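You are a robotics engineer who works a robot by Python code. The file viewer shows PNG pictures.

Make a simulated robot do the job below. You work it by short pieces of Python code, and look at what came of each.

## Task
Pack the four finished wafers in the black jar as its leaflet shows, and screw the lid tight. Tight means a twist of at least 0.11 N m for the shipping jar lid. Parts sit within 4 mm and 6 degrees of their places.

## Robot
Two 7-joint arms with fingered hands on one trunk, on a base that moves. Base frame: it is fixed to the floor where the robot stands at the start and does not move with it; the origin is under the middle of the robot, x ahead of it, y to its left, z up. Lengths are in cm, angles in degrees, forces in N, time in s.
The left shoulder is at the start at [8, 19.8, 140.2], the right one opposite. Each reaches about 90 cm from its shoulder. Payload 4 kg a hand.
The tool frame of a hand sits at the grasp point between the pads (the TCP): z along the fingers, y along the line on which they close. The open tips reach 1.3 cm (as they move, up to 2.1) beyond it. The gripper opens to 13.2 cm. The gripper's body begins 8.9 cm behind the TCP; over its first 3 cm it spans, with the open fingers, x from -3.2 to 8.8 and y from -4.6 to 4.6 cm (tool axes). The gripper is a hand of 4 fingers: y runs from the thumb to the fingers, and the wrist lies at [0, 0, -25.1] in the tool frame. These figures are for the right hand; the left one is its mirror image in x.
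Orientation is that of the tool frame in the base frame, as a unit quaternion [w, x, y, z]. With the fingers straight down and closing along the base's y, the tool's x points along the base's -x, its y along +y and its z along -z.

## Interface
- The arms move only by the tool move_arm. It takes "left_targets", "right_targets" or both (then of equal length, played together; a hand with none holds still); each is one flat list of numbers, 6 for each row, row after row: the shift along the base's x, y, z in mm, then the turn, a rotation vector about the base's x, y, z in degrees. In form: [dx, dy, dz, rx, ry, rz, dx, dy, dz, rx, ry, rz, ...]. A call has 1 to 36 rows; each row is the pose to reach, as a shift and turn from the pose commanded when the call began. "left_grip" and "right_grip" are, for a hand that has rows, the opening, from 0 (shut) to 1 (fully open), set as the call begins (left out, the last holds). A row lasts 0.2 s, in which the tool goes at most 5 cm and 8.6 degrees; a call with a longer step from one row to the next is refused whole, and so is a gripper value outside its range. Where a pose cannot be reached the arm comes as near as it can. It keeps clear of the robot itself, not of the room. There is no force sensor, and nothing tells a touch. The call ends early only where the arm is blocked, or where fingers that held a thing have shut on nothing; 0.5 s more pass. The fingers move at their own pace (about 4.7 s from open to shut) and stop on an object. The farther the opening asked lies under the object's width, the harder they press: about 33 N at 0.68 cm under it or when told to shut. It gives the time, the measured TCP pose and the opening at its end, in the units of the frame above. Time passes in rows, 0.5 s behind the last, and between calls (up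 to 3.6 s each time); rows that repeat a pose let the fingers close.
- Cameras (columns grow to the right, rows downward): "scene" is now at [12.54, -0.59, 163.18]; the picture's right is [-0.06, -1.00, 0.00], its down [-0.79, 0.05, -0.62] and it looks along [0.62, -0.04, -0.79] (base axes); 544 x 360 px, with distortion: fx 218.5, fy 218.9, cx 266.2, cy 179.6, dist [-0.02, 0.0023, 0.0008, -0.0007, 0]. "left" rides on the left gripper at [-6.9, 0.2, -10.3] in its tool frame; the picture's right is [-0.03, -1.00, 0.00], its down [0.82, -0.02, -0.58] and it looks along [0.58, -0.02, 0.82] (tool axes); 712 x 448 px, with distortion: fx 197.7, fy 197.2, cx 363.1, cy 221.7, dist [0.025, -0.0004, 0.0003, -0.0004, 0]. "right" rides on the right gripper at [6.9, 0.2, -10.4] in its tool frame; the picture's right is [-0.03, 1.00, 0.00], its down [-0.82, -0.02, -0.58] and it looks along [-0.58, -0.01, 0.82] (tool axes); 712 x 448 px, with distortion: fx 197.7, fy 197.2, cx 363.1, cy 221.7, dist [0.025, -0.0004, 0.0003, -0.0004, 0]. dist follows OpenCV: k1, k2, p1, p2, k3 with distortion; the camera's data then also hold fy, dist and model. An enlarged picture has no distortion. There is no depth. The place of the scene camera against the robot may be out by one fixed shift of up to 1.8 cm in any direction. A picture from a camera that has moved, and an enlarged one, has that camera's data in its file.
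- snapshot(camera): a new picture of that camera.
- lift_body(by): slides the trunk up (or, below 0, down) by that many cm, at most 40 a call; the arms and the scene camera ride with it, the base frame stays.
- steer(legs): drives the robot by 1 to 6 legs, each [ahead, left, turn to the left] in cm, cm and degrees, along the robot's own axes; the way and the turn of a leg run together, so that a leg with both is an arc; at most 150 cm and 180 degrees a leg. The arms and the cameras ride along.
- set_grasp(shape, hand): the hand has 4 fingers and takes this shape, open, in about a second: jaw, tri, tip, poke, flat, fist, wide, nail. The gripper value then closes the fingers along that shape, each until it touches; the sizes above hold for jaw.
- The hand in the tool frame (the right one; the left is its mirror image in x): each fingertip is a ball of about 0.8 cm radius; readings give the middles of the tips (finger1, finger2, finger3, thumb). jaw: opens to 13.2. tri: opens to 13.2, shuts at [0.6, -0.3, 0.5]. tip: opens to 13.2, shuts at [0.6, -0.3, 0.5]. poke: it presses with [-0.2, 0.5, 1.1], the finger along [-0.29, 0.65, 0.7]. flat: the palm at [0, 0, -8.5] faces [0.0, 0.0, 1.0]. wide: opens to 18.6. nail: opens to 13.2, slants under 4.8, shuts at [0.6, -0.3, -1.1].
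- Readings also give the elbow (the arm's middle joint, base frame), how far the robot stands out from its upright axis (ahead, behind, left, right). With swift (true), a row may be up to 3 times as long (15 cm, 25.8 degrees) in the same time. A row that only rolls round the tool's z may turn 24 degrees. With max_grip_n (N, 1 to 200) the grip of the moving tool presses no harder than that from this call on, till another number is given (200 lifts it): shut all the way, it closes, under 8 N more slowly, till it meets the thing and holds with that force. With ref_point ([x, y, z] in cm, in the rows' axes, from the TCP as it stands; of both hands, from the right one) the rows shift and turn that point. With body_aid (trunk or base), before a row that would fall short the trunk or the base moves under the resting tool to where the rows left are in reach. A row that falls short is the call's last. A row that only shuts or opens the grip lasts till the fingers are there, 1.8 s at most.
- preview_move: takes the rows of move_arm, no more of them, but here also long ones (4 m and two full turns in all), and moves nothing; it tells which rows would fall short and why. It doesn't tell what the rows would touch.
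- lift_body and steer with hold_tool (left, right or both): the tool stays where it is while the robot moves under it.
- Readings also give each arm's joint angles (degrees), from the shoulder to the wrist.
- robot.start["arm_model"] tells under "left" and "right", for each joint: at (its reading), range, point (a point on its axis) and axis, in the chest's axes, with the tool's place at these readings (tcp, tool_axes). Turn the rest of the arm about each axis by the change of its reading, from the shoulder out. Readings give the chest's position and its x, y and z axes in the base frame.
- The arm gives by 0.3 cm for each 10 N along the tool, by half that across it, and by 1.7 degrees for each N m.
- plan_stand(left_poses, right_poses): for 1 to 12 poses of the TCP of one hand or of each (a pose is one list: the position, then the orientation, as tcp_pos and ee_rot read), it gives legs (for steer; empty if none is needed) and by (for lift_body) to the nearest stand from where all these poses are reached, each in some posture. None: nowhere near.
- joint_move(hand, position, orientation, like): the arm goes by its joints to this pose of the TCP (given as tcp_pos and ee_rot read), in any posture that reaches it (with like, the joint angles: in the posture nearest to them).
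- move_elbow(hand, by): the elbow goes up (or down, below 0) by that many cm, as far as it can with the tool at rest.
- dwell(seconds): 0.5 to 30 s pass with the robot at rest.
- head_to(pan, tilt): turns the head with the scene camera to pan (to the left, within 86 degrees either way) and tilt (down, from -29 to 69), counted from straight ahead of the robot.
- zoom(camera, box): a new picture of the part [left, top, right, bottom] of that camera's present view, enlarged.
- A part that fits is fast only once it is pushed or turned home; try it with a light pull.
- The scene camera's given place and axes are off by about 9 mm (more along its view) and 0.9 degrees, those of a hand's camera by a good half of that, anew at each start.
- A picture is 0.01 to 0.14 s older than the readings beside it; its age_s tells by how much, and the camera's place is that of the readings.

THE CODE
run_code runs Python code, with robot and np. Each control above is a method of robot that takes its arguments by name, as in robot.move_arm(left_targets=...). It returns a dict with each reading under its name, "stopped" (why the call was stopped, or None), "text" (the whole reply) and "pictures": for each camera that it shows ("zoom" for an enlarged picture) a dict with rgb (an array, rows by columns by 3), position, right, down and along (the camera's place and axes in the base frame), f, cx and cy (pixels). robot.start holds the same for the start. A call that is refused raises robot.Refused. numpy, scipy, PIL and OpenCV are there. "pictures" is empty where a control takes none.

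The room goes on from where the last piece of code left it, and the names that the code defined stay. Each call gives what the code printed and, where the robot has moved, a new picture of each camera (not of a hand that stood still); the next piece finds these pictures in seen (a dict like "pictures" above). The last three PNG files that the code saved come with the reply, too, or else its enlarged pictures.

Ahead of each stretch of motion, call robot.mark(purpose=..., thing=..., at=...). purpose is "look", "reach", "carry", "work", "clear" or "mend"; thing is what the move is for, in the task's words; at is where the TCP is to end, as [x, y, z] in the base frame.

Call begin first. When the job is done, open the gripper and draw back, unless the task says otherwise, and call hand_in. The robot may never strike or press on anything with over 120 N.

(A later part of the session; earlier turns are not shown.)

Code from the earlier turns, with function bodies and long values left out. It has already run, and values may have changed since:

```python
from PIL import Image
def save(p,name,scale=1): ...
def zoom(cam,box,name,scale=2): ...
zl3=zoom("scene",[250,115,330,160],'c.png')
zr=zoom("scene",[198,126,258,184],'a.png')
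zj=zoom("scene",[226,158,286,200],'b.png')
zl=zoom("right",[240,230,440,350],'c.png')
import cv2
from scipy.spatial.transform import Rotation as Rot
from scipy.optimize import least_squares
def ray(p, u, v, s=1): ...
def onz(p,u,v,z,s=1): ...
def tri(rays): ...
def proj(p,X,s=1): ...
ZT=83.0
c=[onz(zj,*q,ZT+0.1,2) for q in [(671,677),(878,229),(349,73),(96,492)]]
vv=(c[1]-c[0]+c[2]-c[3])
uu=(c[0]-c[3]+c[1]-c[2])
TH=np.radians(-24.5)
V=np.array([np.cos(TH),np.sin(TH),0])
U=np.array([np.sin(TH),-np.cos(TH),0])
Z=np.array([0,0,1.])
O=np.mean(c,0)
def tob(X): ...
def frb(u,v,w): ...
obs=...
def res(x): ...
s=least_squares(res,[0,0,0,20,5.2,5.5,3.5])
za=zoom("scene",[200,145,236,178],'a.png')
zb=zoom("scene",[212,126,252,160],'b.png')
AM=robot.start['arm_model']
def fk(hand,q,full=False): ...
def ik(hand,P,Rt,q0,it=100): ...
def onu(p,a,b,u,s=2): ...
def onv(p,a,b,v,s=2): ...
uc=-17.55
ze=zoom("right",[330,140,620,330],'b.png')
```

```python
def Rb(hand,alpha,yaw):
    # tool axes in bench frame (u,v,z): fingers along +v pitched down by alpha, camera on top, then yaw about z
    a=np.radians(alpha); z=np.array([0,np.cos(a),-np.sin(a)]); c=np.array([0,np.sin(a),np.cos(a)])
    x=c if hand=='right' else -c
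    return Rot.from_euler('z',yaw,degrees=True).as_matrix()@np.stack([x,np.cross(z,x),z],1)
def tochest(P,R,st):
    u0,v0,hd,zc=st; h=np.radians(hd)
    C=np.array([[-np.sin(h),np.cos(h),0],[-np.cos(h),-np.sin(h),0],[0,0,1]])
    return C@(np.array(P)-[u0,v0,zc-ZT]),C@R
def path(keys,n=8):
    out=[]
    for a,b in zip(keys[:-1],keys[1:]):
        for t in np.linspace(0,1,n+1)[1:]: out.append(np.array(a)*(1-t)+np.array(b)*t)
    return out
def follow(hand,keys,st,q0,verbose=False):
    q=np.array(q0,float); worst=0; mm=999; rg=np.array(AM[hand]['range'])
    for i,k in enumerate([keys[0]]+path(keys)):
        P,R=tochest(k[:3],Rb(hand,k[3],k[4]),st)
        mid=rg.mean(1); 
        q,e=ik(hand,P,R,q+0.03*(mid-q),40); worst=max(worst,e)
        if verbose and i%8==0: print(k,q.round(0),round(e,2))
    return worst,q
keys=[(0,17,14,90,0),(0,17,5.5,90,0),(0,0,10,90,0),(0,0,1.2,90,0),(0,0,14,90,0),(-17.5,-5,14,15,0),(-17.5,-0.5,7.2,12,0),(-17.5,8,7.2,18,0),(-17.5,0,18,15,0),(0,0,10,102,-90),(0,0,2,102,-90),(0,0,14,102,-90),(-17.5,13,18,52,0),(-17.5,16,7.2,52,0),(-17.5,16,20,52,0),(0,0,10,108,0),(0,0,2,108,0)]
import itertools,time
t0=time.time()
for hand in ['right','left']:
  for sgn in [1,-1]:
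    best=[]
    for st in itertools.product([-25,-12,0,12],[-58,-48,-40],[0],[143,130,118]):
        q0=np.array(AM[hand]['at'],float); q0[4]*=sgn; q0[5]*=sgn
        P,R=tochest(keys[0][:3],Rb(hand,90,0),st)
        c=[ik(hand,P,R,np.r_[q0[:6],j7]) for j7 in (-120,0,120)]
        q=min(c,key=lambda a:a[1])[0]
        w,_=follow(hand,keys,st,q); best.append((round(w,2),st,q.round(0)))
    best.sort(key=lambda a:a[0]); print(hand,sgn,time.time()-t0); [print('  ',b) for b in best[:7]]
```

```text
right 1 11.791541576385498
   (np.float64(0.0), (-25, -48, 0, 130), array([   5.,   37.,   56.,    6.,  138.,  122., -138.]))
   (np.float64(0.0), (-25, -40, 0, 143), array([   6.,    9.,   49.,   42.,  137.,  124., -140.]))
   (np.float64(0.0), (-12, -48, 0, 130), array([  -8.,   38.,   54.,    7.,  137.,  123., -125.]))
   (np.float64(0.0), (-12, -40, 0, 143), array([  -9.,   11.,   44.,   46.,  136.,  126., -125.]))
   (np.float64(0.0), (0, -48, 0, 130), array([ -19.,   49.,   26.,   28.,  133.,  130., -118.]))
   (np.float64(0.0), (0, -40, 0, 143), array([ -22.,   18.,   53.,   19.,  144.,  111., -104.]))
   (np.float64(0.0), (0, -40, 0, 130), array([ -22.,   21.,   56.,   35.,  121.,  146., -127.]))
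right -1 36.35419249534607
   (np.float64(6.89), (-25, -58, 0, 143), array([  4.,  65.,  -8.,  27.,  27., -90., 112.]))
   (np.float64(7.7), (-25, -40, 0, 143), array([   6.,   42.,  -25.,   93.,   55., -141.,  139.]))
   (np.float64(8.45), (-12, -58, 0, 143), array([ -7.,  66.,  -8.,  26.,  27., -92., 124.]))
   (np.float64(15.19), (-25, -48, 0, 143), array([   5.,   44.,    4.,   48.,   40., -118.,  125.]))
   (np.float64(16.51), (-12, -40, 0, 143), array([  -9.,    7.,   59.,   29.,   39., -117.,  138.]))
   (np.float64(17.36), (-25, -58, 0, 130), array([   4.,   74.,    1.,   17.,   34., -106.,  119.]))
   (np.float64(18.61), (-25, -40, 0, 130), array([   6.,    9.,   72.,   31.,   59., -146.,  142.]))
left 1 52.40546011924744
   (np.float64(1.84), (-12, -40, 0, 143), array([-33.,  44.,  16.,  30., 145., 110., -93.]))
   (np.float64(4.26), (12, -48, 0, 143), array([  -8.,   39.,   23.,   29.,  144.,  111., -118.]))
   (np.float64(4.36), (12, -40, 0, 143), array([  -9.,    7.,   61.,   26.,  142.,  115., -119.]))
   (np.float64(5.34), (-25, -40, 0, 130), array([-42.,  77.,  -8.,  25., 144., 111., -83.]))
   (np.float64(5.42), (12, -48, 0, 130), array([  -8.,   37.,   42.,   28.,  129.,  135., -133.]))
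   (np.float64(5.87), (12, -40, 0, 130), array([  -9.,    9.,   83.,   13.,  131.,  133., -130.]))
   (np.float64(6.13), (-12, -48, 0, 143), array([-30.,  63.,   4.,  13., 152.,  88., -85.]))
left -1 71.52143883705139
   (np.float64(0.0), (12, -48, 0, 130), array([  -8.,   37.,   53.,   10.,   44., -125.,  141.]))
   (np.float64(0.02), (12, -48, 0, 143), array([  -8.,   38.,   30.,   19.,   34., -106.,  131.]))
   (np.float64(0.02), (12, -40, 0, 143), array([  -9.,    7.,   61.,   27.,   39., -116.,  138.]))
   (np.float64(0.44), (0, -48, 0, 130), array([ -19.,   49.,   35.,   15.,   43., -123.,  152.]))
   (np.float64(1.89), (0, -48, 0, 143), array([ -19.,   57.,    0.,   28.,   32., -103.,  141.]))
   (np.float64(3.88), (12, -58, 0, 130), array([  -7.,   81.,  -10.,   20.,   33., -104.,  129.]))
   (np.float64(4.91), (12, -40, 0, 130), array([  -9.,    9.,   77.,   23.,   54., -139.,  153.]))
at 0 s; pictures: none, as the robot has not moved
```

```python
keys=[(0,-9,22,90,-155),(0,17,14,90,-180),(0,17,5.5,90,-180),(0,0,10,90,-90),(0,0,1.2,90,-90),(0,0,14,90,-90),(-17.5,-5,14,15,0),(-17.5,-0.5,7.2,12,0),(-17.5,8,7.2,18,0),(-17.5,0,18,15,0),(0,0,10,102,-90),(0,0,2,102,-90),(0,0,14,102,-90),(-17.5,13,18,52,0),(-17.5,16,7.2,52,0),(-17.5,16,20,52,0),(0,0,10,108,-90),(0,0,2,108,-90),(15,17,14,90,-180),(15,17,5,90,-180),(37,9,14,90,-90),(37,9,5,90,-90),(0,0,5,90,0),(0,0,5,90,-270)]
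for st in [(0,-48,24.5,140),(0,-48,24.5,132),(-3,-49,24.5,134)]:
    print(st);print(follow('right',keys,st,AM['right']['at'],True))
print(frb(0,-48,0))
```

```text
(0, -48, 24.5, 140)
(0, -9, 22, 90, -155) [ -7. -55.  92.  81. 106. 163.  23.] 0.0
[   0.   17.   14.   90. -180.] [  8.  20.  34.  52. 130. 134.  57.] 0.0
[   0.    17.     5.5   90.  -180. ] [  8.  24.  19.  51. 142. 116.  68.] 0.0
[  0.   0.  10.  90. -90.] [  0. -22.  54.  76. 127. 138. -28.] 0.0
[  0.    0.    1.2  90.  -90. ] [  0. -16.  38.  74. 140. 118. -16.] 0.0
[  0.   0.  14.  90. -90.] [  0. -24.  61.  75. 119. 149. -36.] 0.0
[-17.5  -5.   14.   15.    0. ] [-60. -25.  48.  61.  74.  99. -25.] 0.0
[-17.5  -0.5   7.2  12.    0. ] [-52. -12.  32.  51.  72.  88.  -9.] 0.0
[-17.5   8.    7.2  18.    0. ] [-38.  -8.  31.  52.  83.  70. -12.] 0.0
[-17.5   0.   18.   15.    0. ] [-51. -24.  45.  71.  79.  91. -32.] 0.0
[  0.   0.  10. 102. -90.] [  8. -19.  42.  88. 141. 137. -31.] 0.0
[  0.   0.   2. 102. -90.] [  8. -15.  30.  84. 152. 117. -22.] 0.0
[  0.   0.  14. 102. -90.] [  8. -22.  50.  88. 133. 147. -38.] 0.0
[-17.5  13.   18.   52.    0. ] [-22.  -2.  48.  63. 123.  99. -76.] 0.0
[-17.5  16.    7.2  52.    0. ] [-20.   7.  32.  52. 130.  77. -62.] 0.0
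[-17.5  16.   20.   52.    0. ] [-20.   3.  48.  59. 124.  98. -79.] 0.0
[  0.   0.  10. 108. -90.] [ 13. -22.  45.  87. 150. 132. -31.] 0.0
[  0.   0.   2. 108. -90.] [ 13. -18.  33.  82. 160. 114. -24.] 0.0
[  15.   17.   14.   90. -180.] [ 25.  15.  34.  59. 126. 140.  36.] 0.0
[  15.   17.    5.   90. -180.] [ 25.  19.  19.  58. 140. 119.  49.] 0.0
[ 37.   9.  14.  90. -90.] [ 53.   4.  51.  52. 129. 136. -80.] 0.0
[ 37.   9.   5.  90. -90.] [ 53.   7.  37.  51. 141. 117. -68.] 0.0
[ 0.  0.  5. 90.  0.] [   0.  -23.   54.   68.  138.  123. -108.] 0.0
[   0.    0.    5.   90. -270.] [  0.  -6.  19.  94. 129. 136. 153.] 0.0
(np.float64(0.001032399050107242), array([  0.28,  -6.25,  19.41,  93.52, 129.02, 135.86, 153.25]))
(0, -48, 24.5, 132)
(0, -9, 22, 90, -155) [ -7. -60.  92.  96. 111. 159.  28.] 4.73
[   0.   17.   14.   90. -180.] [  8.  16.  58.  36. 124. 143.  50.] 0.0
[   0.    17.     5.5   90.  -180. ] [  8.  18.  40.  46. 133. 130.  60.] 0.0
[  0.   0.  10.  90. -90.] [  0. -34.  85.  60. 122. 145. -34.] 0.0
[  0.    0.    1.2  90.  -90. ] [  0. -27.  64.  66. 133. 130. -23.] 0.0
[  0.   0.  14.  90. -90.] [  0. -34.  91.  59. 113. 157. -43.] 0.0
[-17.5  -5.   14.   15.    0. ] [-60. -38.  71.  58.  74. 102. -34.] 0.0
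[-17.5  -0.5   7.2  12.    0. ] [-52. -26.  54.  54.  74.  90. -20.] 0.0
[-17.5   8.    7.2  18.    0. ] [-38. -20.  51.  55.  88.  74. -25.] 0.0
[-17.5   0.   18.   15.    0. ] [-51. -32.  62.  71.  79.  95. -43.] 0.0
[  0.   0.  10. 102. -90.] [  8. -23.  58.  86. 122. 160. -48.] 0.0
[  0.   0.   2. 102. -90.] [  8. -18.  38.  91. 139. 138. -32.] 0.0
[  0.   0.  14. 102. -90.] [  8. -32.  80.  73. 123. 159. -47.] 0.0
[-17.5  13.   18.   52.    0. ] [-22.  -7.  71.  50. 120. 105. -81.] 0.0
[-17.5  16.    7.2  52.    0. ] [-20.  -0.  54.  47. 128.  87. -69.] 0.0
[-17.5  16.   20.   52.    0. ] [-20.   1.  67.  48. 121. 106. -85.] 0.0
[  0.   0.  10. 108. -90.] [ 13. -28.  64.  83. 138. 149. -41.] 0.0
[  0.   0.   2. 108. -90.] [ 13. -24.  47.  85. 151. 131. -30.] 0.0
[  15.   17.   14.   90. -180.] [ 25.  14.  50.  53. 110. 159.  20.] 0.0
[  15.   17.    5.   90. -180.] [ 25.  17.  29.  63. 127. 139.  36.] 0.0
[ 37.   9.  14.  90. -90.] [ 53.   2.  71.  40. 120. 148. -88.] 0.0
[ 37.   9.   5.  90. -90.] [ 53.   2.  55.  46. 132. 131. -76.] 0.0
[ 0.  0.  5. 90.  0.] [   0.  -32.   76.   61.  130.  134. -116.] 0.0
[   0.    0.    5.   90. -270.] [  0. -13.  39.  91. 108. 162. 132.] 0.0
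(np.float64(4.937462015592172), array([  0.28, -12.54,  38.97,  91.12, 107.52, 162.06, 131.74]))
(-3, -49, 24.5, 134)
(0, -9, 22, 90, -155) [ -1. -62.  92.  95. 111. 159.  21.] 3.56
[   0.   17.   14.   90. -180.] [ 11.  17.  52.  40. 125. 141.  48.] 0.0
[   0.    17.     5.5   90.  -180. ] [ 11.  20.  35.  47. 135. 126.  58.] 0.0
[  0.   0.  10.  90. -90.] [  5. -32.  78.  64. 123. 143. -37.] 0.0
[  0.    0.    1.2  90.  -90. ] [  5. -25.  58.  69. 135. 127. -26.] 0.0
[  0.   0.  14.  90. -90.] [  5. -32.  84.  63. 114. 155. -47.] 0.0
[-17.5  -5.   14.   15.    0. ] [-57. -42.  68.  63.  75.  98. -30.] 0.0
[-17.5  -0.5   7.2  12.    0. ] [-49. -29.  51.  57.  74.  85. -16.] 0.0
[-17.5   8.    7.2  18.    0. ] [-34. -22.  49.  57.  88.  68. -22.] 0.0
[-17.5   0.   18.   15.    0. ] [-48. -37.  60.  75.  82.  90. -40.] 0.0
[  0.   0.  10. 102. -90.] [ 14. -24.  57.  84. 129. 153. -48.] 0.0
[  0.   0.   2. 102. -90.] [ 14. -19.  41.  86. 144. 133. -34.] 0.0
[  0.   0.  14. 102. -90.] [ 14. -28.  70.  78. 121. 162. -55.] 0.0
[-17.5  13.   18.   52.    0. ] [-19.  -8.  64.  60. 122. 104. -85.] 0.0
[-17.5  16.    7.2  52.    0. ] [-16.  -1.  47.  54. 131.  84. -72.] 0.0
[-17.5  16.   20.   52.    0. ] [-16.  -1.  62.  56. 123. 105. -88.] 0.0
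[  0.   0.  10. 108. -90.] [ 18. -25.  58.  84. 139. 148. -46.] 0.0
[  0.   0.   2. 108. -90.] [ 18. -21.  43.  84. 152. 129. -35.] 0.0
[  15.   17.   14.   90. -180.] [ 28.  18.  41.  55. 116. 153.  22.] 0.0
[  15.   17.    5.   90. -180.] [ 28.  21.  24.  60. 132. 132.  38.] 0.0
[ 37.   9.  14.  90. -90.] [ 55.   9.  59.  42. 123. 143. -87.] 0.0
[ 37.   9.   5.  90. -90.] [ 55.  10.  45.  46. 136. 126. -75.] 0.0
[ 0.  0.  5. 90.  0.] [   5.  -30.   70.   65.  132.  132. -119.] 0.0
[   0.    0.    5.   90. -270.] [  5.  -4.  20. 102. 107. 163. 126.] 0.0
(np.float64(3.8691627720679778), array([  5.35,  -4.04,  20.02, 101.73, 106.93, 162.68, 126.09]))
[32.21 21.39 83.  ]
at 0 s; pictures: none, as the robot has not moved
```

```python
robot.mark(purpose="reach",thing="foam pad",at=[67.4,4.4,105.5])
r=robot.steer(legs=[[32.3,21,0]]); print(r['stopped'])
r=robot.set_grasp(shape="tip",hand="right"); print(r['text'])
last=r
```

```text
None
time_s: 3.9
left_tcp_pos: [68.77, 35.35, 98.71]
left_ee_rot: [0.0, -0.002, 1.0, 0.0]
left_gripper_width: 13.21
left_shape: jaw
left_fingertips: [[-1.71, 7.46, 0.51], [1.81, 7.38, 0.54], [1.8, -7.38, 0.57], [-1.8, -7.47, 0.56]]
left_joint angles: [-11.3, -45.0, 73.0, 85.2, 118.9, 149.2, -139.8]
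left_elbow: [39.86, 41.25, 115.24]
right_tcp_pos: [67.89, 4.62, 105.65]
right_ee_rot: [-0.001, -0.001, 1.0, 0.0]
right_gripper_width: 13.19
right_shape: tip
right_fingertips: [[1.83, 7.34, 0.51], [-1.87, 7.36, 0.51], [-1.81, -7.43, 0.48], [1.84, -7.4, 0.49]]
right_joint angles: [-6.8, -57.5, 93.4, 82.0, 106.1, 163.6, 22.9]
right_elbow: [39.08, 1.44, 119.72]
trunk travel left (down, up): [-81.1, 2.9]
robot x, y, heading: [32.65, 21.33, 0.1]
stands out: [45.7, 27.5, 28.4, 27.5]
chest position: [32.78, 21.11, 140.19]
chest axes: [[1.0, 0.004, -0.0007], [-0.004, 1.0, 0.0001], [0.0007, -0.0001, 1.0]]
head pan, tilt: [-3.5, 51.9]
at 4 s; pictures: scene, right, left
```

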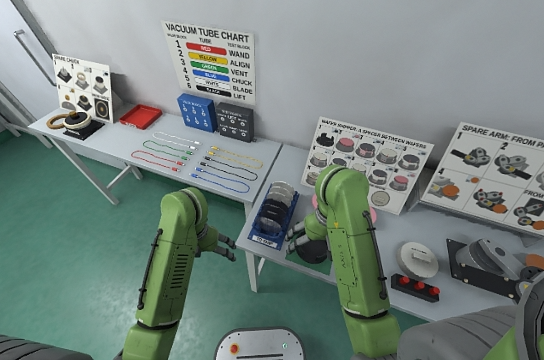

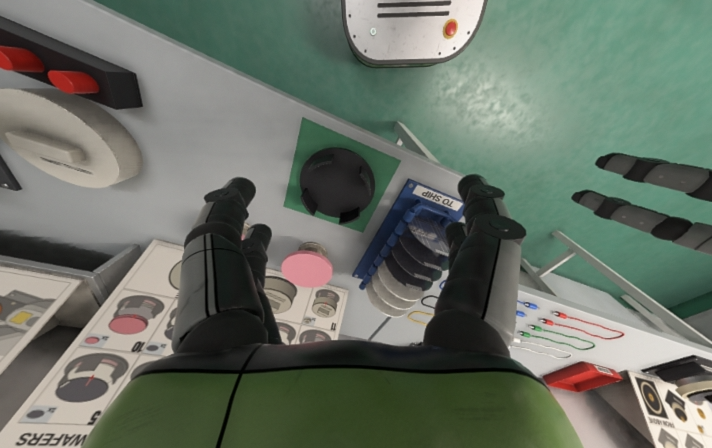

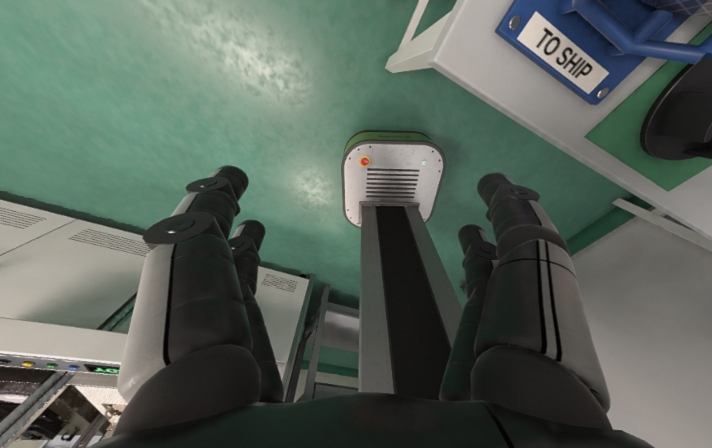

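```python
PIC={'zj':('scene',zj),'zr':('scene',zr),'zl':('right',zl),'za':('scene',za),'zb':('scene',zb),'zl3':('scene',zl3),'ze':('right',ze)}
def zz(key,cam,box,name,scale=2):
    p=zoom(cam,box,name,scale); PIC[key]=(cam,p); return p
zz('r1a','right',[270,110,420,240],'a.png')
zz('r1b','right',[340,170,480,320],'b.png')
zz('s1a','scene',[232,175,330,275],'c.png')
```

```text
at 4 s; pictures: a.png, b.png, c.png
```

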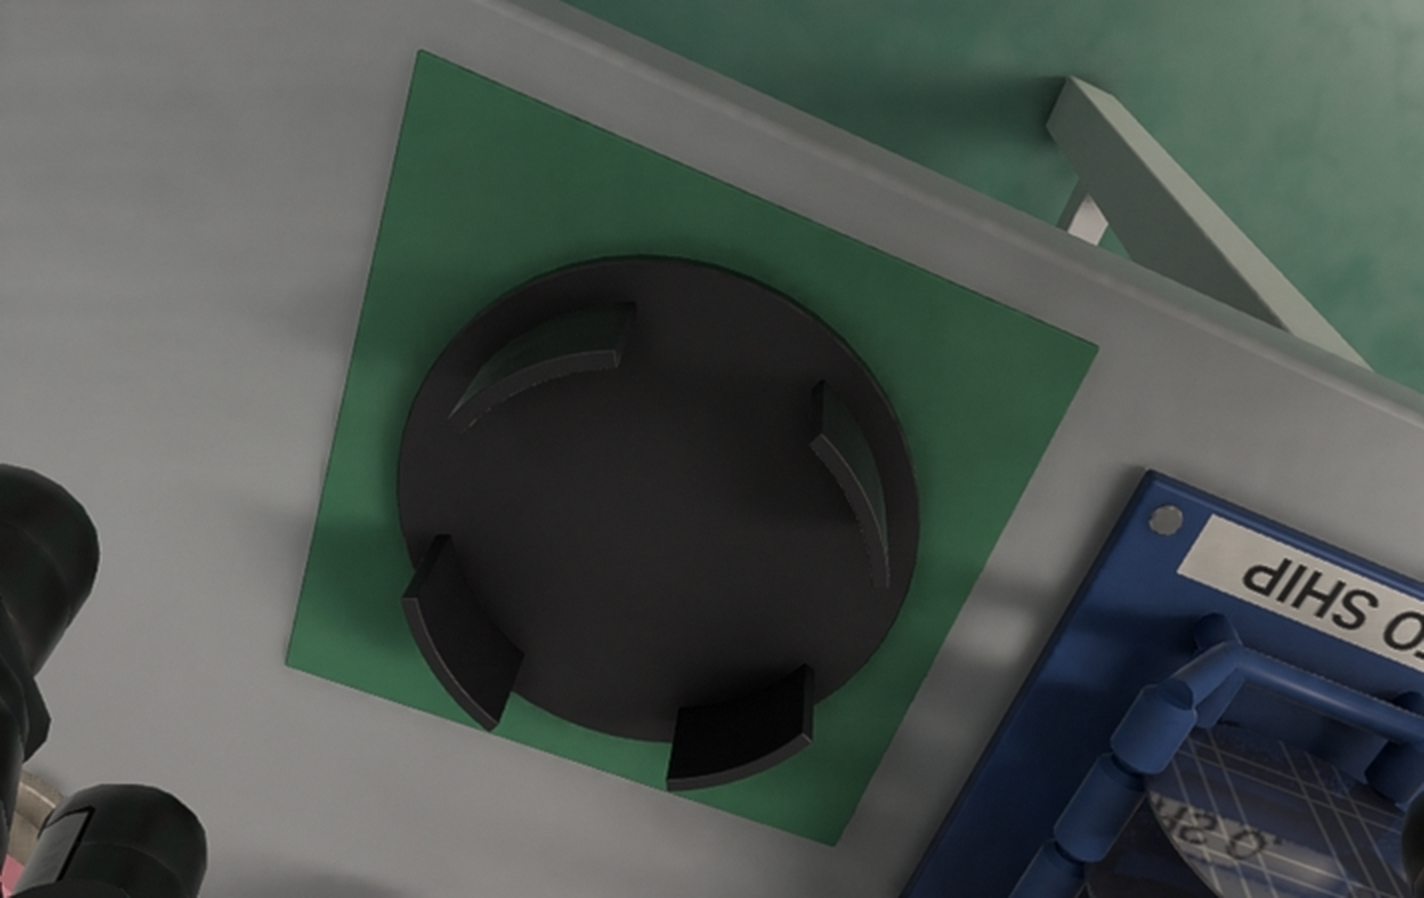

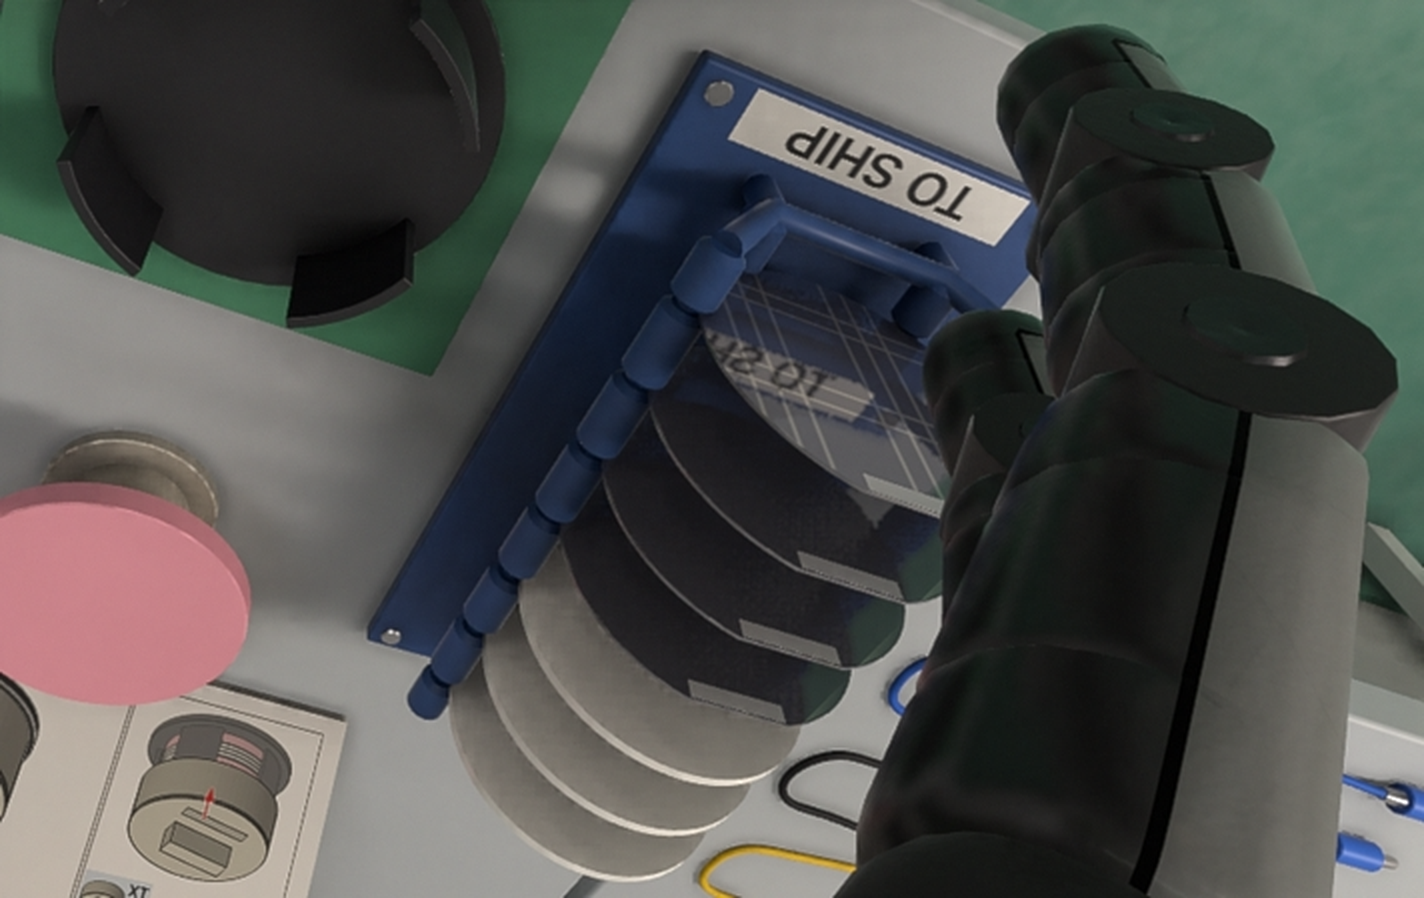

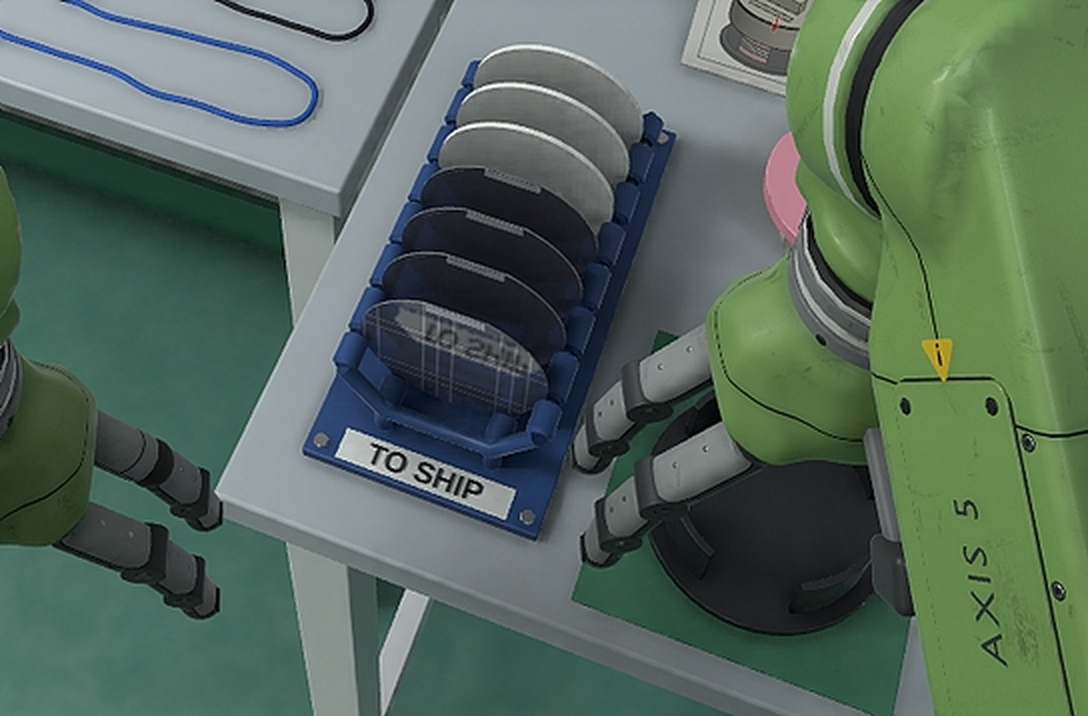

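```python
zz('l1a','left',[480,0,712,200],'a.png')
zz('s1b','scene',[380,232,450,305],'b.png')
zz('r1c','right',[260,225,370,300],'c.png')
```

```text
at 4 s; pictures: a.png, b.png, c.png
```

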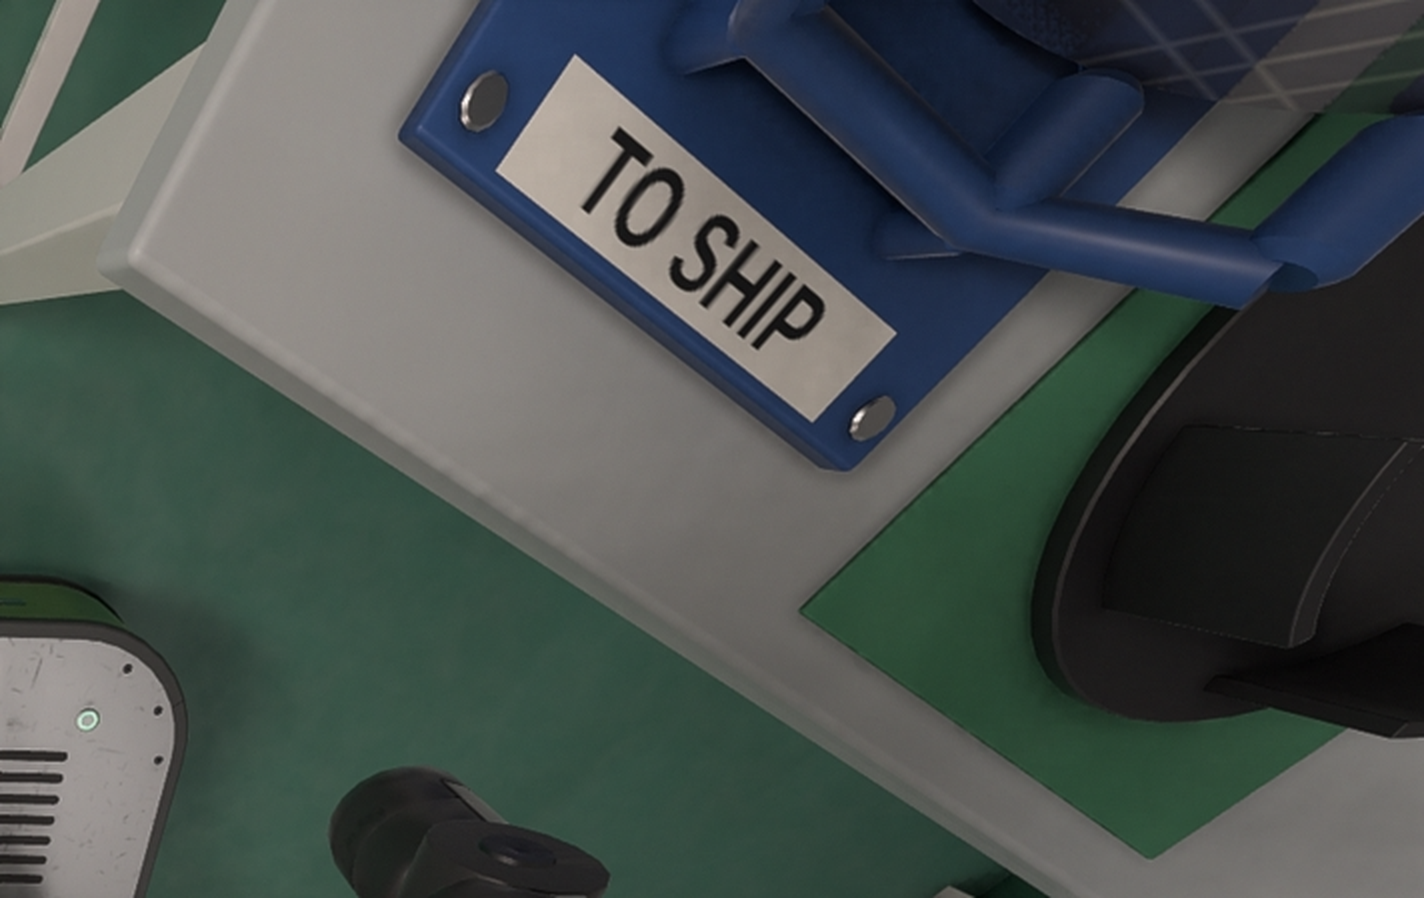

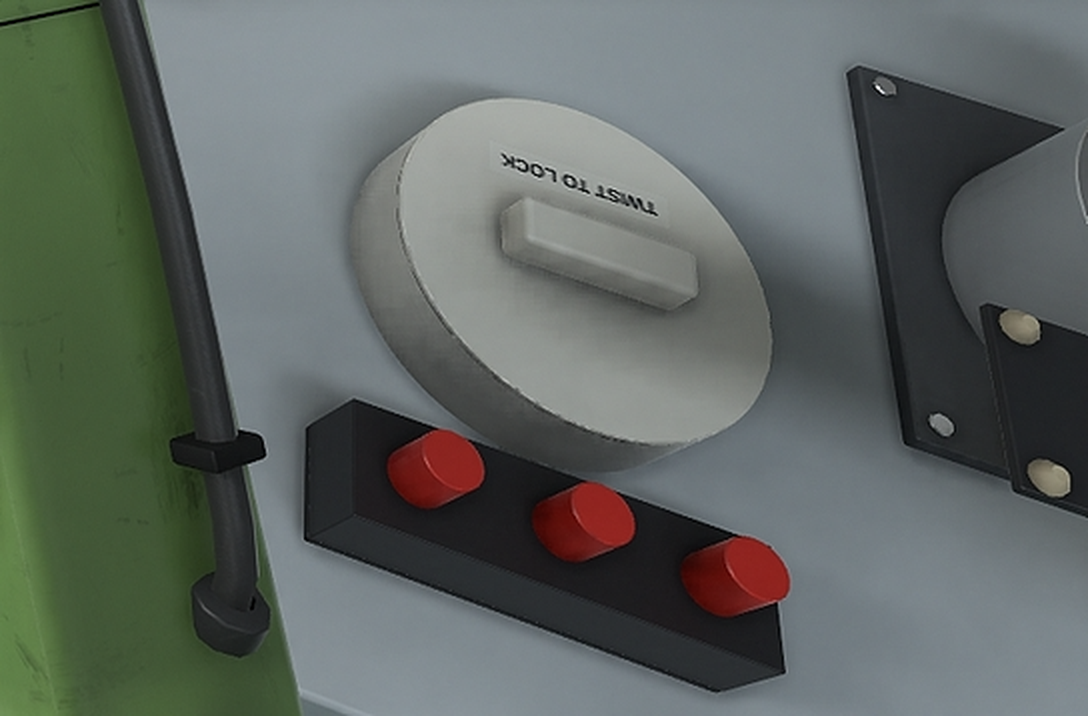

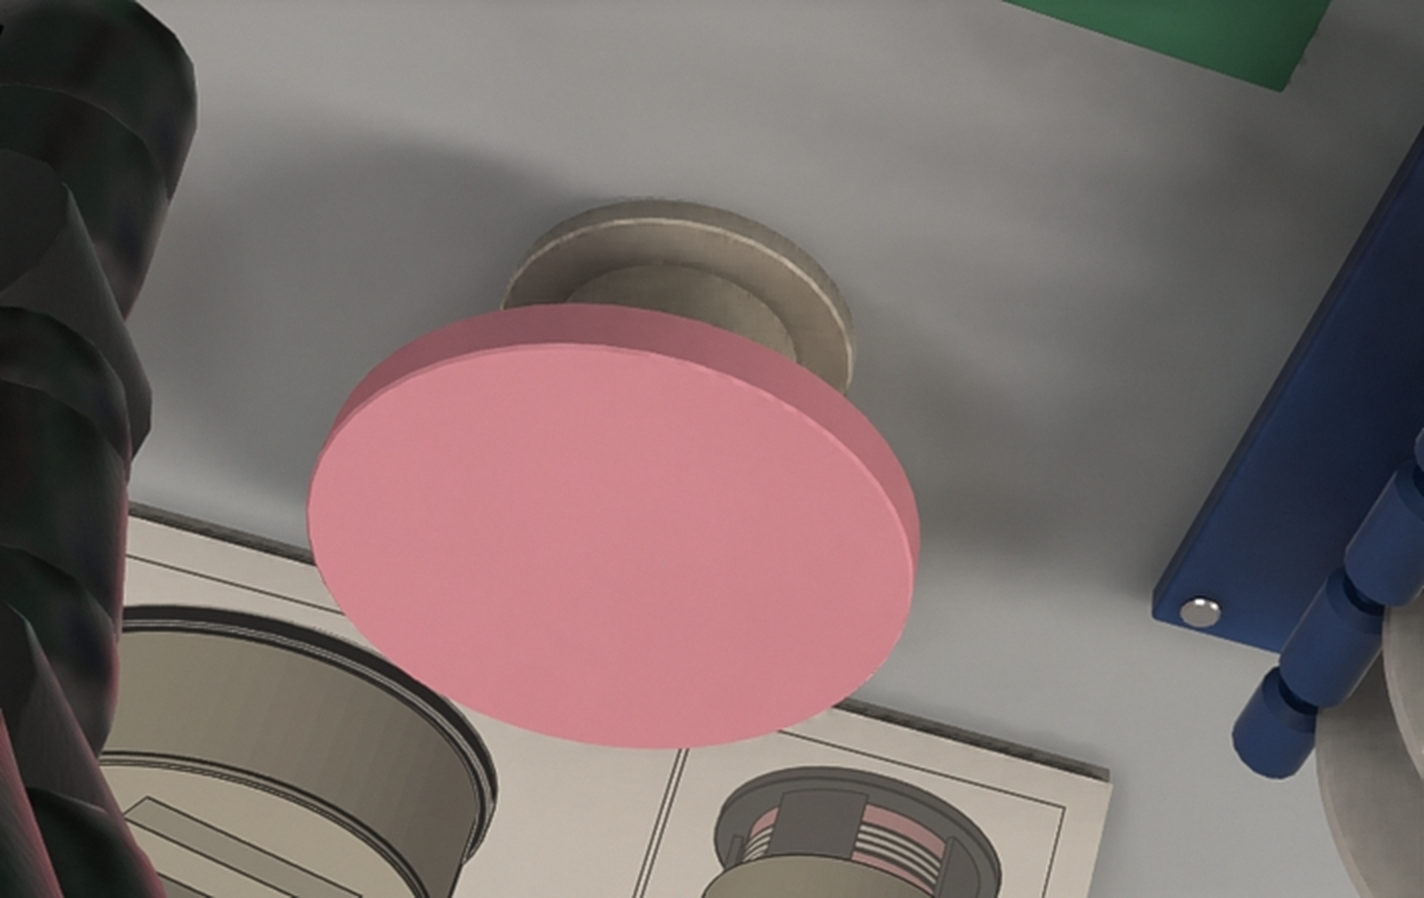

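```python
OBS={
'zj':dict(Mnr=(671,677),Mfr=(878,229),Mfl=(349,73),Mnl=(96,492)),
'zl':dict(Mnr=(1272,316),Mfr=(1055,571)),
'r1a':dict(Mnr=(420,50),Mnl=(1099,347),Mfl=(835,846),Mfr=(286,663)),
's1a':dict(Mnl=(572,599),Mfl=(659,331),Lnl=(335,457),Lfl=(348,428),Lfr=(515,490),Lnr=(505,520),Snl=(320,439),Snr=(527,516),W1l=(425,313),W1r=(484,332),W2l=(446,264),W2r=(504,282),W3l=(465,217),W3r=(522,235),W4l=(485,176),W4r=(540,193)),
'l1a':dict(Mnl=(800,610),Mnr=(1152,859),Lnl=(496,171),Lfl=(576,54),Lfr=(897,333),Lnr=(814,423),Snl=(487,99),Snr=(876,416)),
'zr':dict(Lnl=(262,587),Lfl=(285,553),Lfr=(508,622),Lnr=(490,657),Snl=(245,565),Snr=(518,651),Sfr=(793,218)),
'r1b':dict(Lnr=(758,88),Lfr=(728,138),Lfl=(994,247),Lnl=(1030,200),Snr=(719,94),Sfr=(391,638),W1r=(863,473),W2r=(797,551),W2l=(895,583),W3r=(739,619),W3l=(835,649),W4r=(689,680),W4l=(782,708)),
'zb':dict(W1l=(133,577),W1r=(261,613),W2l=(201,487),W2r=(327,522),W3l=(265,401),W3r=(389,436),W4l=(324,321),W4r=(448,356)),
}
JOBS={'zj':obs,'r1a':[(-45,-1,1,1,616,351),(-45,-1,0,1,616,367),(-45,1,1,1,449,417),(-45,-1,1,0,636,302),(-135,1,1,1,821,432),(-135,1,0,1,811,444),(-135,1,1,0,825,380),(-135,-1,1,1,889,585),(-135,-1,0,1,873,588),
(45,-1,1,1,403,601),(45,-1,0,1,418,598),(45,-1,0,0,450,535),(45,1,0,1,500,720),(45,1,1,1,491,730),(45,1,0,0,523,656),(135,-1,0,1,668,779),(135,-1,1,1,668,791),(135,-1,0,0,680,708),(135,1,0,1,803,733),(135,1,1,1,813,741),(135,1,0,0,807,665)]}
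KOBS=[]  # (key, world point, (u,v), sigma cm)
CAL={c:np.zeros(6) for c in ['scene','right','left']}; SHOT={}
def gid(cam,p): return (cam,)+tuple(np.round(p['position'],2))
def adj(p,e):
    A=np.stack([p['right'],p['down'],p['along']],1); q=dict(p)
    q['position']=np.array(p['position'])+A@e[:3]
    B=A@Rot.from_rotvec(np.radians(e[3:])).as_matrix()
    q['right'],q['down'],q['along']=B.T; return q
def cp(key,shot=True):
    cam,p=PIC[key]; return adj(p,CAL[cam]+(SHOT.get(gid(cam,p),0) if shot else 0))
PT={}; JAR=np.array([0,0.14,0,20.7,5.3,5.63,3.4,0.7])
def jarpt(J,a,s,ir,ih):
    an=np.radians(a+s*J[3]+J[2]); rr=J[4+ir]
    return frb(J[0]+rr*np.cos(an),J[1]+rr*np.sin(an),J[7]+J[6]*ih)
def ba(verbose=True):
    global JAR
    names=sorted({n for o in OBS.values() for n in o})
    for n in names:
        if n not in PT: PT[n]=tri([ray(PIC[k][1],*o[n],2) for k,o in OBS.items() if n in o])[0]
    ks=sorted(set(OBS)|set(JOBS)|{k[0] for k in KOBS}); gs=sorted({gid(*PIC[k]) for k in ks}); cams=list(CAL)
    x0=np.concatenate([CAL[c] for c in cams]+[JAR]+[PT[n] for n in names]+[SHOT.get(g,np.zeros(6)) for g in gs])
    n0=26; n1=n0+3*len(names)
    def f(x,rep=False):
        r=[]
        for i,c in enumerate(cams): r+=list(x[6*i:6*i+6]/([1,1,1.3,.7,.7,.7] if c=='scene' else [.35,.35,.5,.4,.4,.4]))
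        for i,g in enumerate(gs): r+=list(x[n1+6*i:n1+6*i+6]/[.05,.05,.05,.1,.1,.1])
        for k in ks:
            cam,p=PIC[k]; i=cams.index(cam); j=gs.index(gid(cam,p)); q=adj(p,x[6*i:6*i+6]+x[n1+6*j:n1+6*j+6]); rr=[]
            o=OBS.get(k,{})
            if o: rr+=list(((proj(q,[x[n0+3*names.index(n):n0+3*names.index(n)+3] for n in o],2)-np.array(list(o.values())))/1.5).ravel())
            if k in JOBS: rr+=list(((proj(q,[jarpt(x[18:26],*b[:4]) for b in JOBS[k]],2)-np.array([b[4:] for b in JOBS[k]]))/2.5).ravel())
            for kk,X,uv,sg in KOBS:
                if kk==k: rr+=list((proj(q,X,2)[0]-uv)/(2*p['f'])*((X-q['position'])@q['along'])/sg)
            if rep: print(k,'rms',np.sqrt(np.mean(np.square(rr))).round(2),'max',np.abs(rr).max().round(1),int(np.argmax(np.abs(rr)))//2,'shot',x[n1+6*j:n1+6*j+6])
            r+=rr
        zs=np.array([x[n0+3*names.index(n)+2] for n in names if n[0]=='M']); r+=list((zs-zs.mean())/0.02)
        zs=np.array([x[n0+3*names.index(n)+2] for n in names if n[0]=='L']); r+=list((zs-zs.mean())/0.02)
        return np.array(r)
    s=least_squares(f,x0,loss='soft_l1',f_scale=2); x=s.x; sd=np.sqrt(np.diag(np.linalg.pinv(s.jac.T@s.jac)))
    for i,c in enumerate(cams): CAL[c]=x[6*i:6*i+6]; print(c,CAL[c],sd[6*i:6*i+6])
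    JAR=x[18:26]; print('jar',JAR,sd[18:26])
    for i,n in enumerate(names):
        PT[n]=x[n0+3*i:n0+3*i+3]
        if verbose: print(n,tob(PT[n]),sd[n0+3*i:n0+3*i+3])
    for i,g in enumerate(gs): SHOT[g]=x[n1+6*i:n1+6*i+6]
    f(x,True)
ba()
def pose(r,hand):
    q=r[hand+'_ee_rot']; return np.array(r[hand+'_tcp_pos'],float),Rot.from_quat([q[1],q[2],q[3],q[0]]).as_matrix()
def tips(r,hand):
    P,R=pose(r,hand); return P+np.array(r[hand+'_fingertips'])@R.T
def circ(c,n,rad,N=90):
    n=np.array(n,float);n/=np.linalg.norm(n);a=np.cross(n,[0.3,0.5,0.81]);a/=np.linalg.norm(a);b=np.cross(n,a);t=np.linspace(0,2*np.pi,N,endpoint=False)
    return np.array(c)+rad*(np.outer(np.cos(t),a)+np.outer(np.sin(t),b))
def over(p,sets,name,s=2,gamma=1.0):
    im=cv2.resize(np.ascontiguousarray(p['rgb']),None,fx=s,fy=s,interpolation=cv2.INTER_CUBIC)
    if gamma!=1: im=(255*(im/255.)**gamma).astype(np.uint8)
    cols=[(255,0,0),(0,255,255),(255,255,0),(0,255,0),(255,0,255),(255,128,0)]
    for i,X in enumerate(sets):
        for u,v in proj(p,X,s):
            if abs(u)<5000 and abs(v)<5000: cv2.circle(im,(int(round(u)),int(round(v))),1,cols[i%6],-1)
    Image.fromarray(im).save(name)
def balls(p,T,rad=0.8): return [circ(t,t-p['position'],rad,40) for t in T]
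p=zz('r1d','right',[180,150,540,300],'a.png'); q=cp('r1d',False)
over(q,balls(q,tips(last,'right')),'a.png',gamma=0.6)
```

```text
scene [ 0.72  0.34  0.1   0.52  0.22 -0.98] [0.4  0.4  0.44 0.21 0.22 0.18]
right [ 0.17  0.16 -0.54  0.12  0.1  -0.49] [0.27 0.3  0.35 0.18 0.17 0.17]
left [ 0.09 -0.17  0.42 -0.02 -0.04 -0.08] [0.27 0.31 0.34 0.35 0.23 0.27]
jar [ 1.33 -0.19  0.99 20.68  5.21  5.55  3.29  2.4 ] [0.28 0.31 0.2  0.11 0.03 0.03 0.04 0.37]
Lfl [-20.27  -4.55   2.55] [0.31 0.26 0.37]
Lfr [-10.88  -4.41   2.55] [0.31 0.27 0.36]
Lnl [-20.23  -6.28   2.54] [0.31 0.26 0.37]
Lnr [-10.8   -6.1    2.55] [0.31 0.27 0.36]
Mfl [-6.76  7.58  1.77] [0.33 0.28 0.36]
Mfr [9.21 7.84 1.77] [0.33 0.29 0.36]
Mnl [-6.48 -8.37  1.77] [0.31 0.26 0.36]
Mnr [ 9.49 -8.08  1.76] [0.31 0.28 0.36]
Sfr [-10.23  19.42   2.83] [0.87 0.29 0.79]
Snl [-21.29  -5.74   2.74] [0.31 0.27 0.38]
Snr [-9.86 -5.51  2.68] [0.31 0.27 0.36]
W1l [-17.08  -1.67  12.41] [0.34 0.27 0.4 ]
W1r [-14.11  -1.57  12.42] [0.32 0.27 0.38]
W2l [-17.17   1.29  12.35] [0.33 0.27 0.38]
W2r [-14.18   1.32  12.4 ] [0.33 0.27 0.38]
W3l [-17.25   4.12  12.35] [0.34 0.27 0.39]
W3r [-14.28   4.2   12.32] [0.34 0.27 0.39]
W4l [-17.18   6.67  12.55] [0.35 0.27 0.39]
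W4r [-14.24   6.79  12.45] [0.35 0.27 0.39]
l1a rms 0.21 max 0.3 2 shot [ 0. -0.  0. -0. -0. -0.]
r1a rms 0.44 max 1.3 16 shot [-0.    0.   -0.   -0.01 -0.02 -0.03]
r1b rms 0.44 max 1.0 8 shot [-0.    0.   -0.   -0.01 -0.02 -0.03]
s1a rms 0.39 max 0.7 0 shot [ 0.   -0.    0.01  0.02  0.02 -0.01]
zb rms 0.32 max 0.5 4 shot [-0.    0.   -0.01 -0.01 -0.01 -0.01]
zj rms 0.48 max 1.6 7 shot [-0.    0.   -0.01 -0.01 -0.01 -0.01]
zl rms 0.24 max 0.3 0 shot [ 0.01 -0.   -0.    0.01  0.02  0.  ]
zr rms 0.56 max 1.3 2 shot [-0.    0.   -0.01 -0.01 -0.01 -0.01]
at 4 s; pictures: a.png
```

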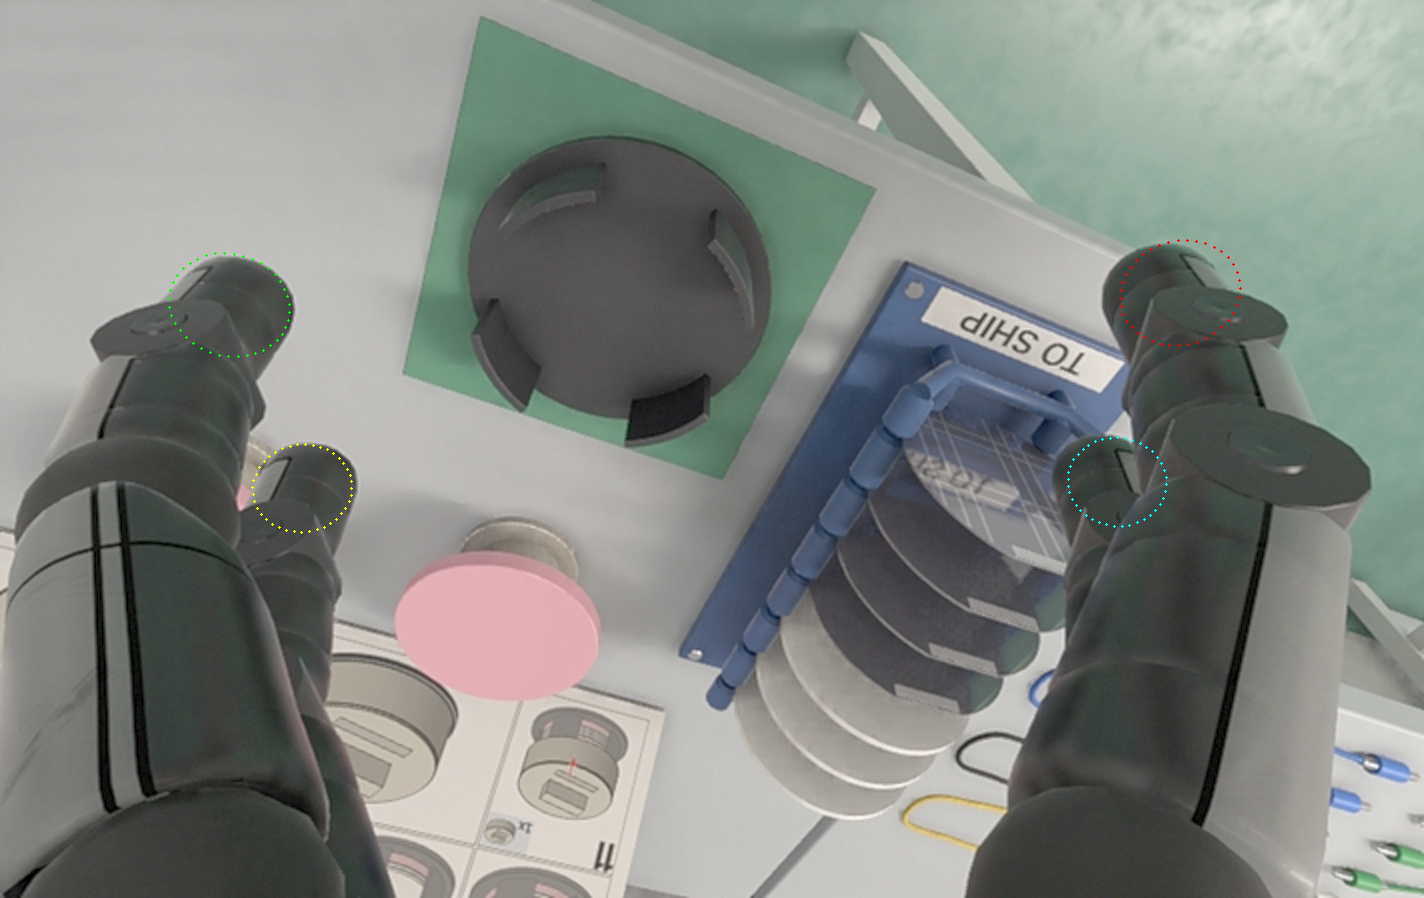

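```python
T=tips(last,'right'); uv=proj(q,T,2)+np.array([[-17,3],[-15,-2],[5,-1],[5,3]])
for t,w in zip(T,uv): KOBS.append(('r1d',t,w,0.04))
ba(False)
q=cp('r1d'); over(q,balls(q,T),'a.png',gamma=0.6)
p=zz('l1d','left',[180,140,540,290],'b.png'); q=cp('l1d',False)
over(q,balls(q,tips(last,'left')),'b.png',gamma=0.6)
```

```text
scene [ 0.61  0.33 -0.21  0.54  0.23 -0.95] [0.31 0.29 0.26 0.21 0.22 0.15]
right [ 0.28  0.16 -0.86  0.11  0.1  -0.45] [0.08 0.07 0.06 0.17 0.17 0.14]
left [-0.01  0.03  0.31 -0.09 -0.05 -0.  ] [0.16 0.19 0.2  0.34 0.21 0.25]
jar [ 1.3  -0.4   0.95 20.68  5.21  5.55  3.29  2.67] [0.05 0.09 0.16 0.11 0.03 0.03 0.04 0.15]
l1a rms 0.19 max 0.3 7 shot [-0.    0.    0.   -0.01 -0.   -0.  ]
r1a rms 0.44 max 1.3 16 shot [-0.    0.01 -0.   -0.01 -0.03 -0.03]
r1b rms 0.44 max 1.0 8 shot [-0.    0.01 -0.   -0.01 -0.03 -0.03]
r1d rms 0.35 max 0.6 2 shot [-0.    0.01 -0.   -0.01 -0.03 -0.03]
s1a rms 0.39 max 0.7 0 shot [ 0.01 -0.    0.01  0.03  0.02 -0.01]
zb rms 0.32 max 0.5 4 shot [-0.    0.   -0.01 -0.02 -0.02 -0.  ]
zj rms 0.48 max 1.7 7 shot [-0.    0.   -0.01 -0.02 -0.02 -0.  ]
zl rms 0.26 max 0.4 0 shot [ 0.01 -0.   -0.    0.02  0.03  0.  ]
zr rms 0.57 max 1.3 2 shot [-0.    0.   -0.01 -0.02 -0.02 -0.  ]
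at 4 s; pictures: a.png, b.png
```

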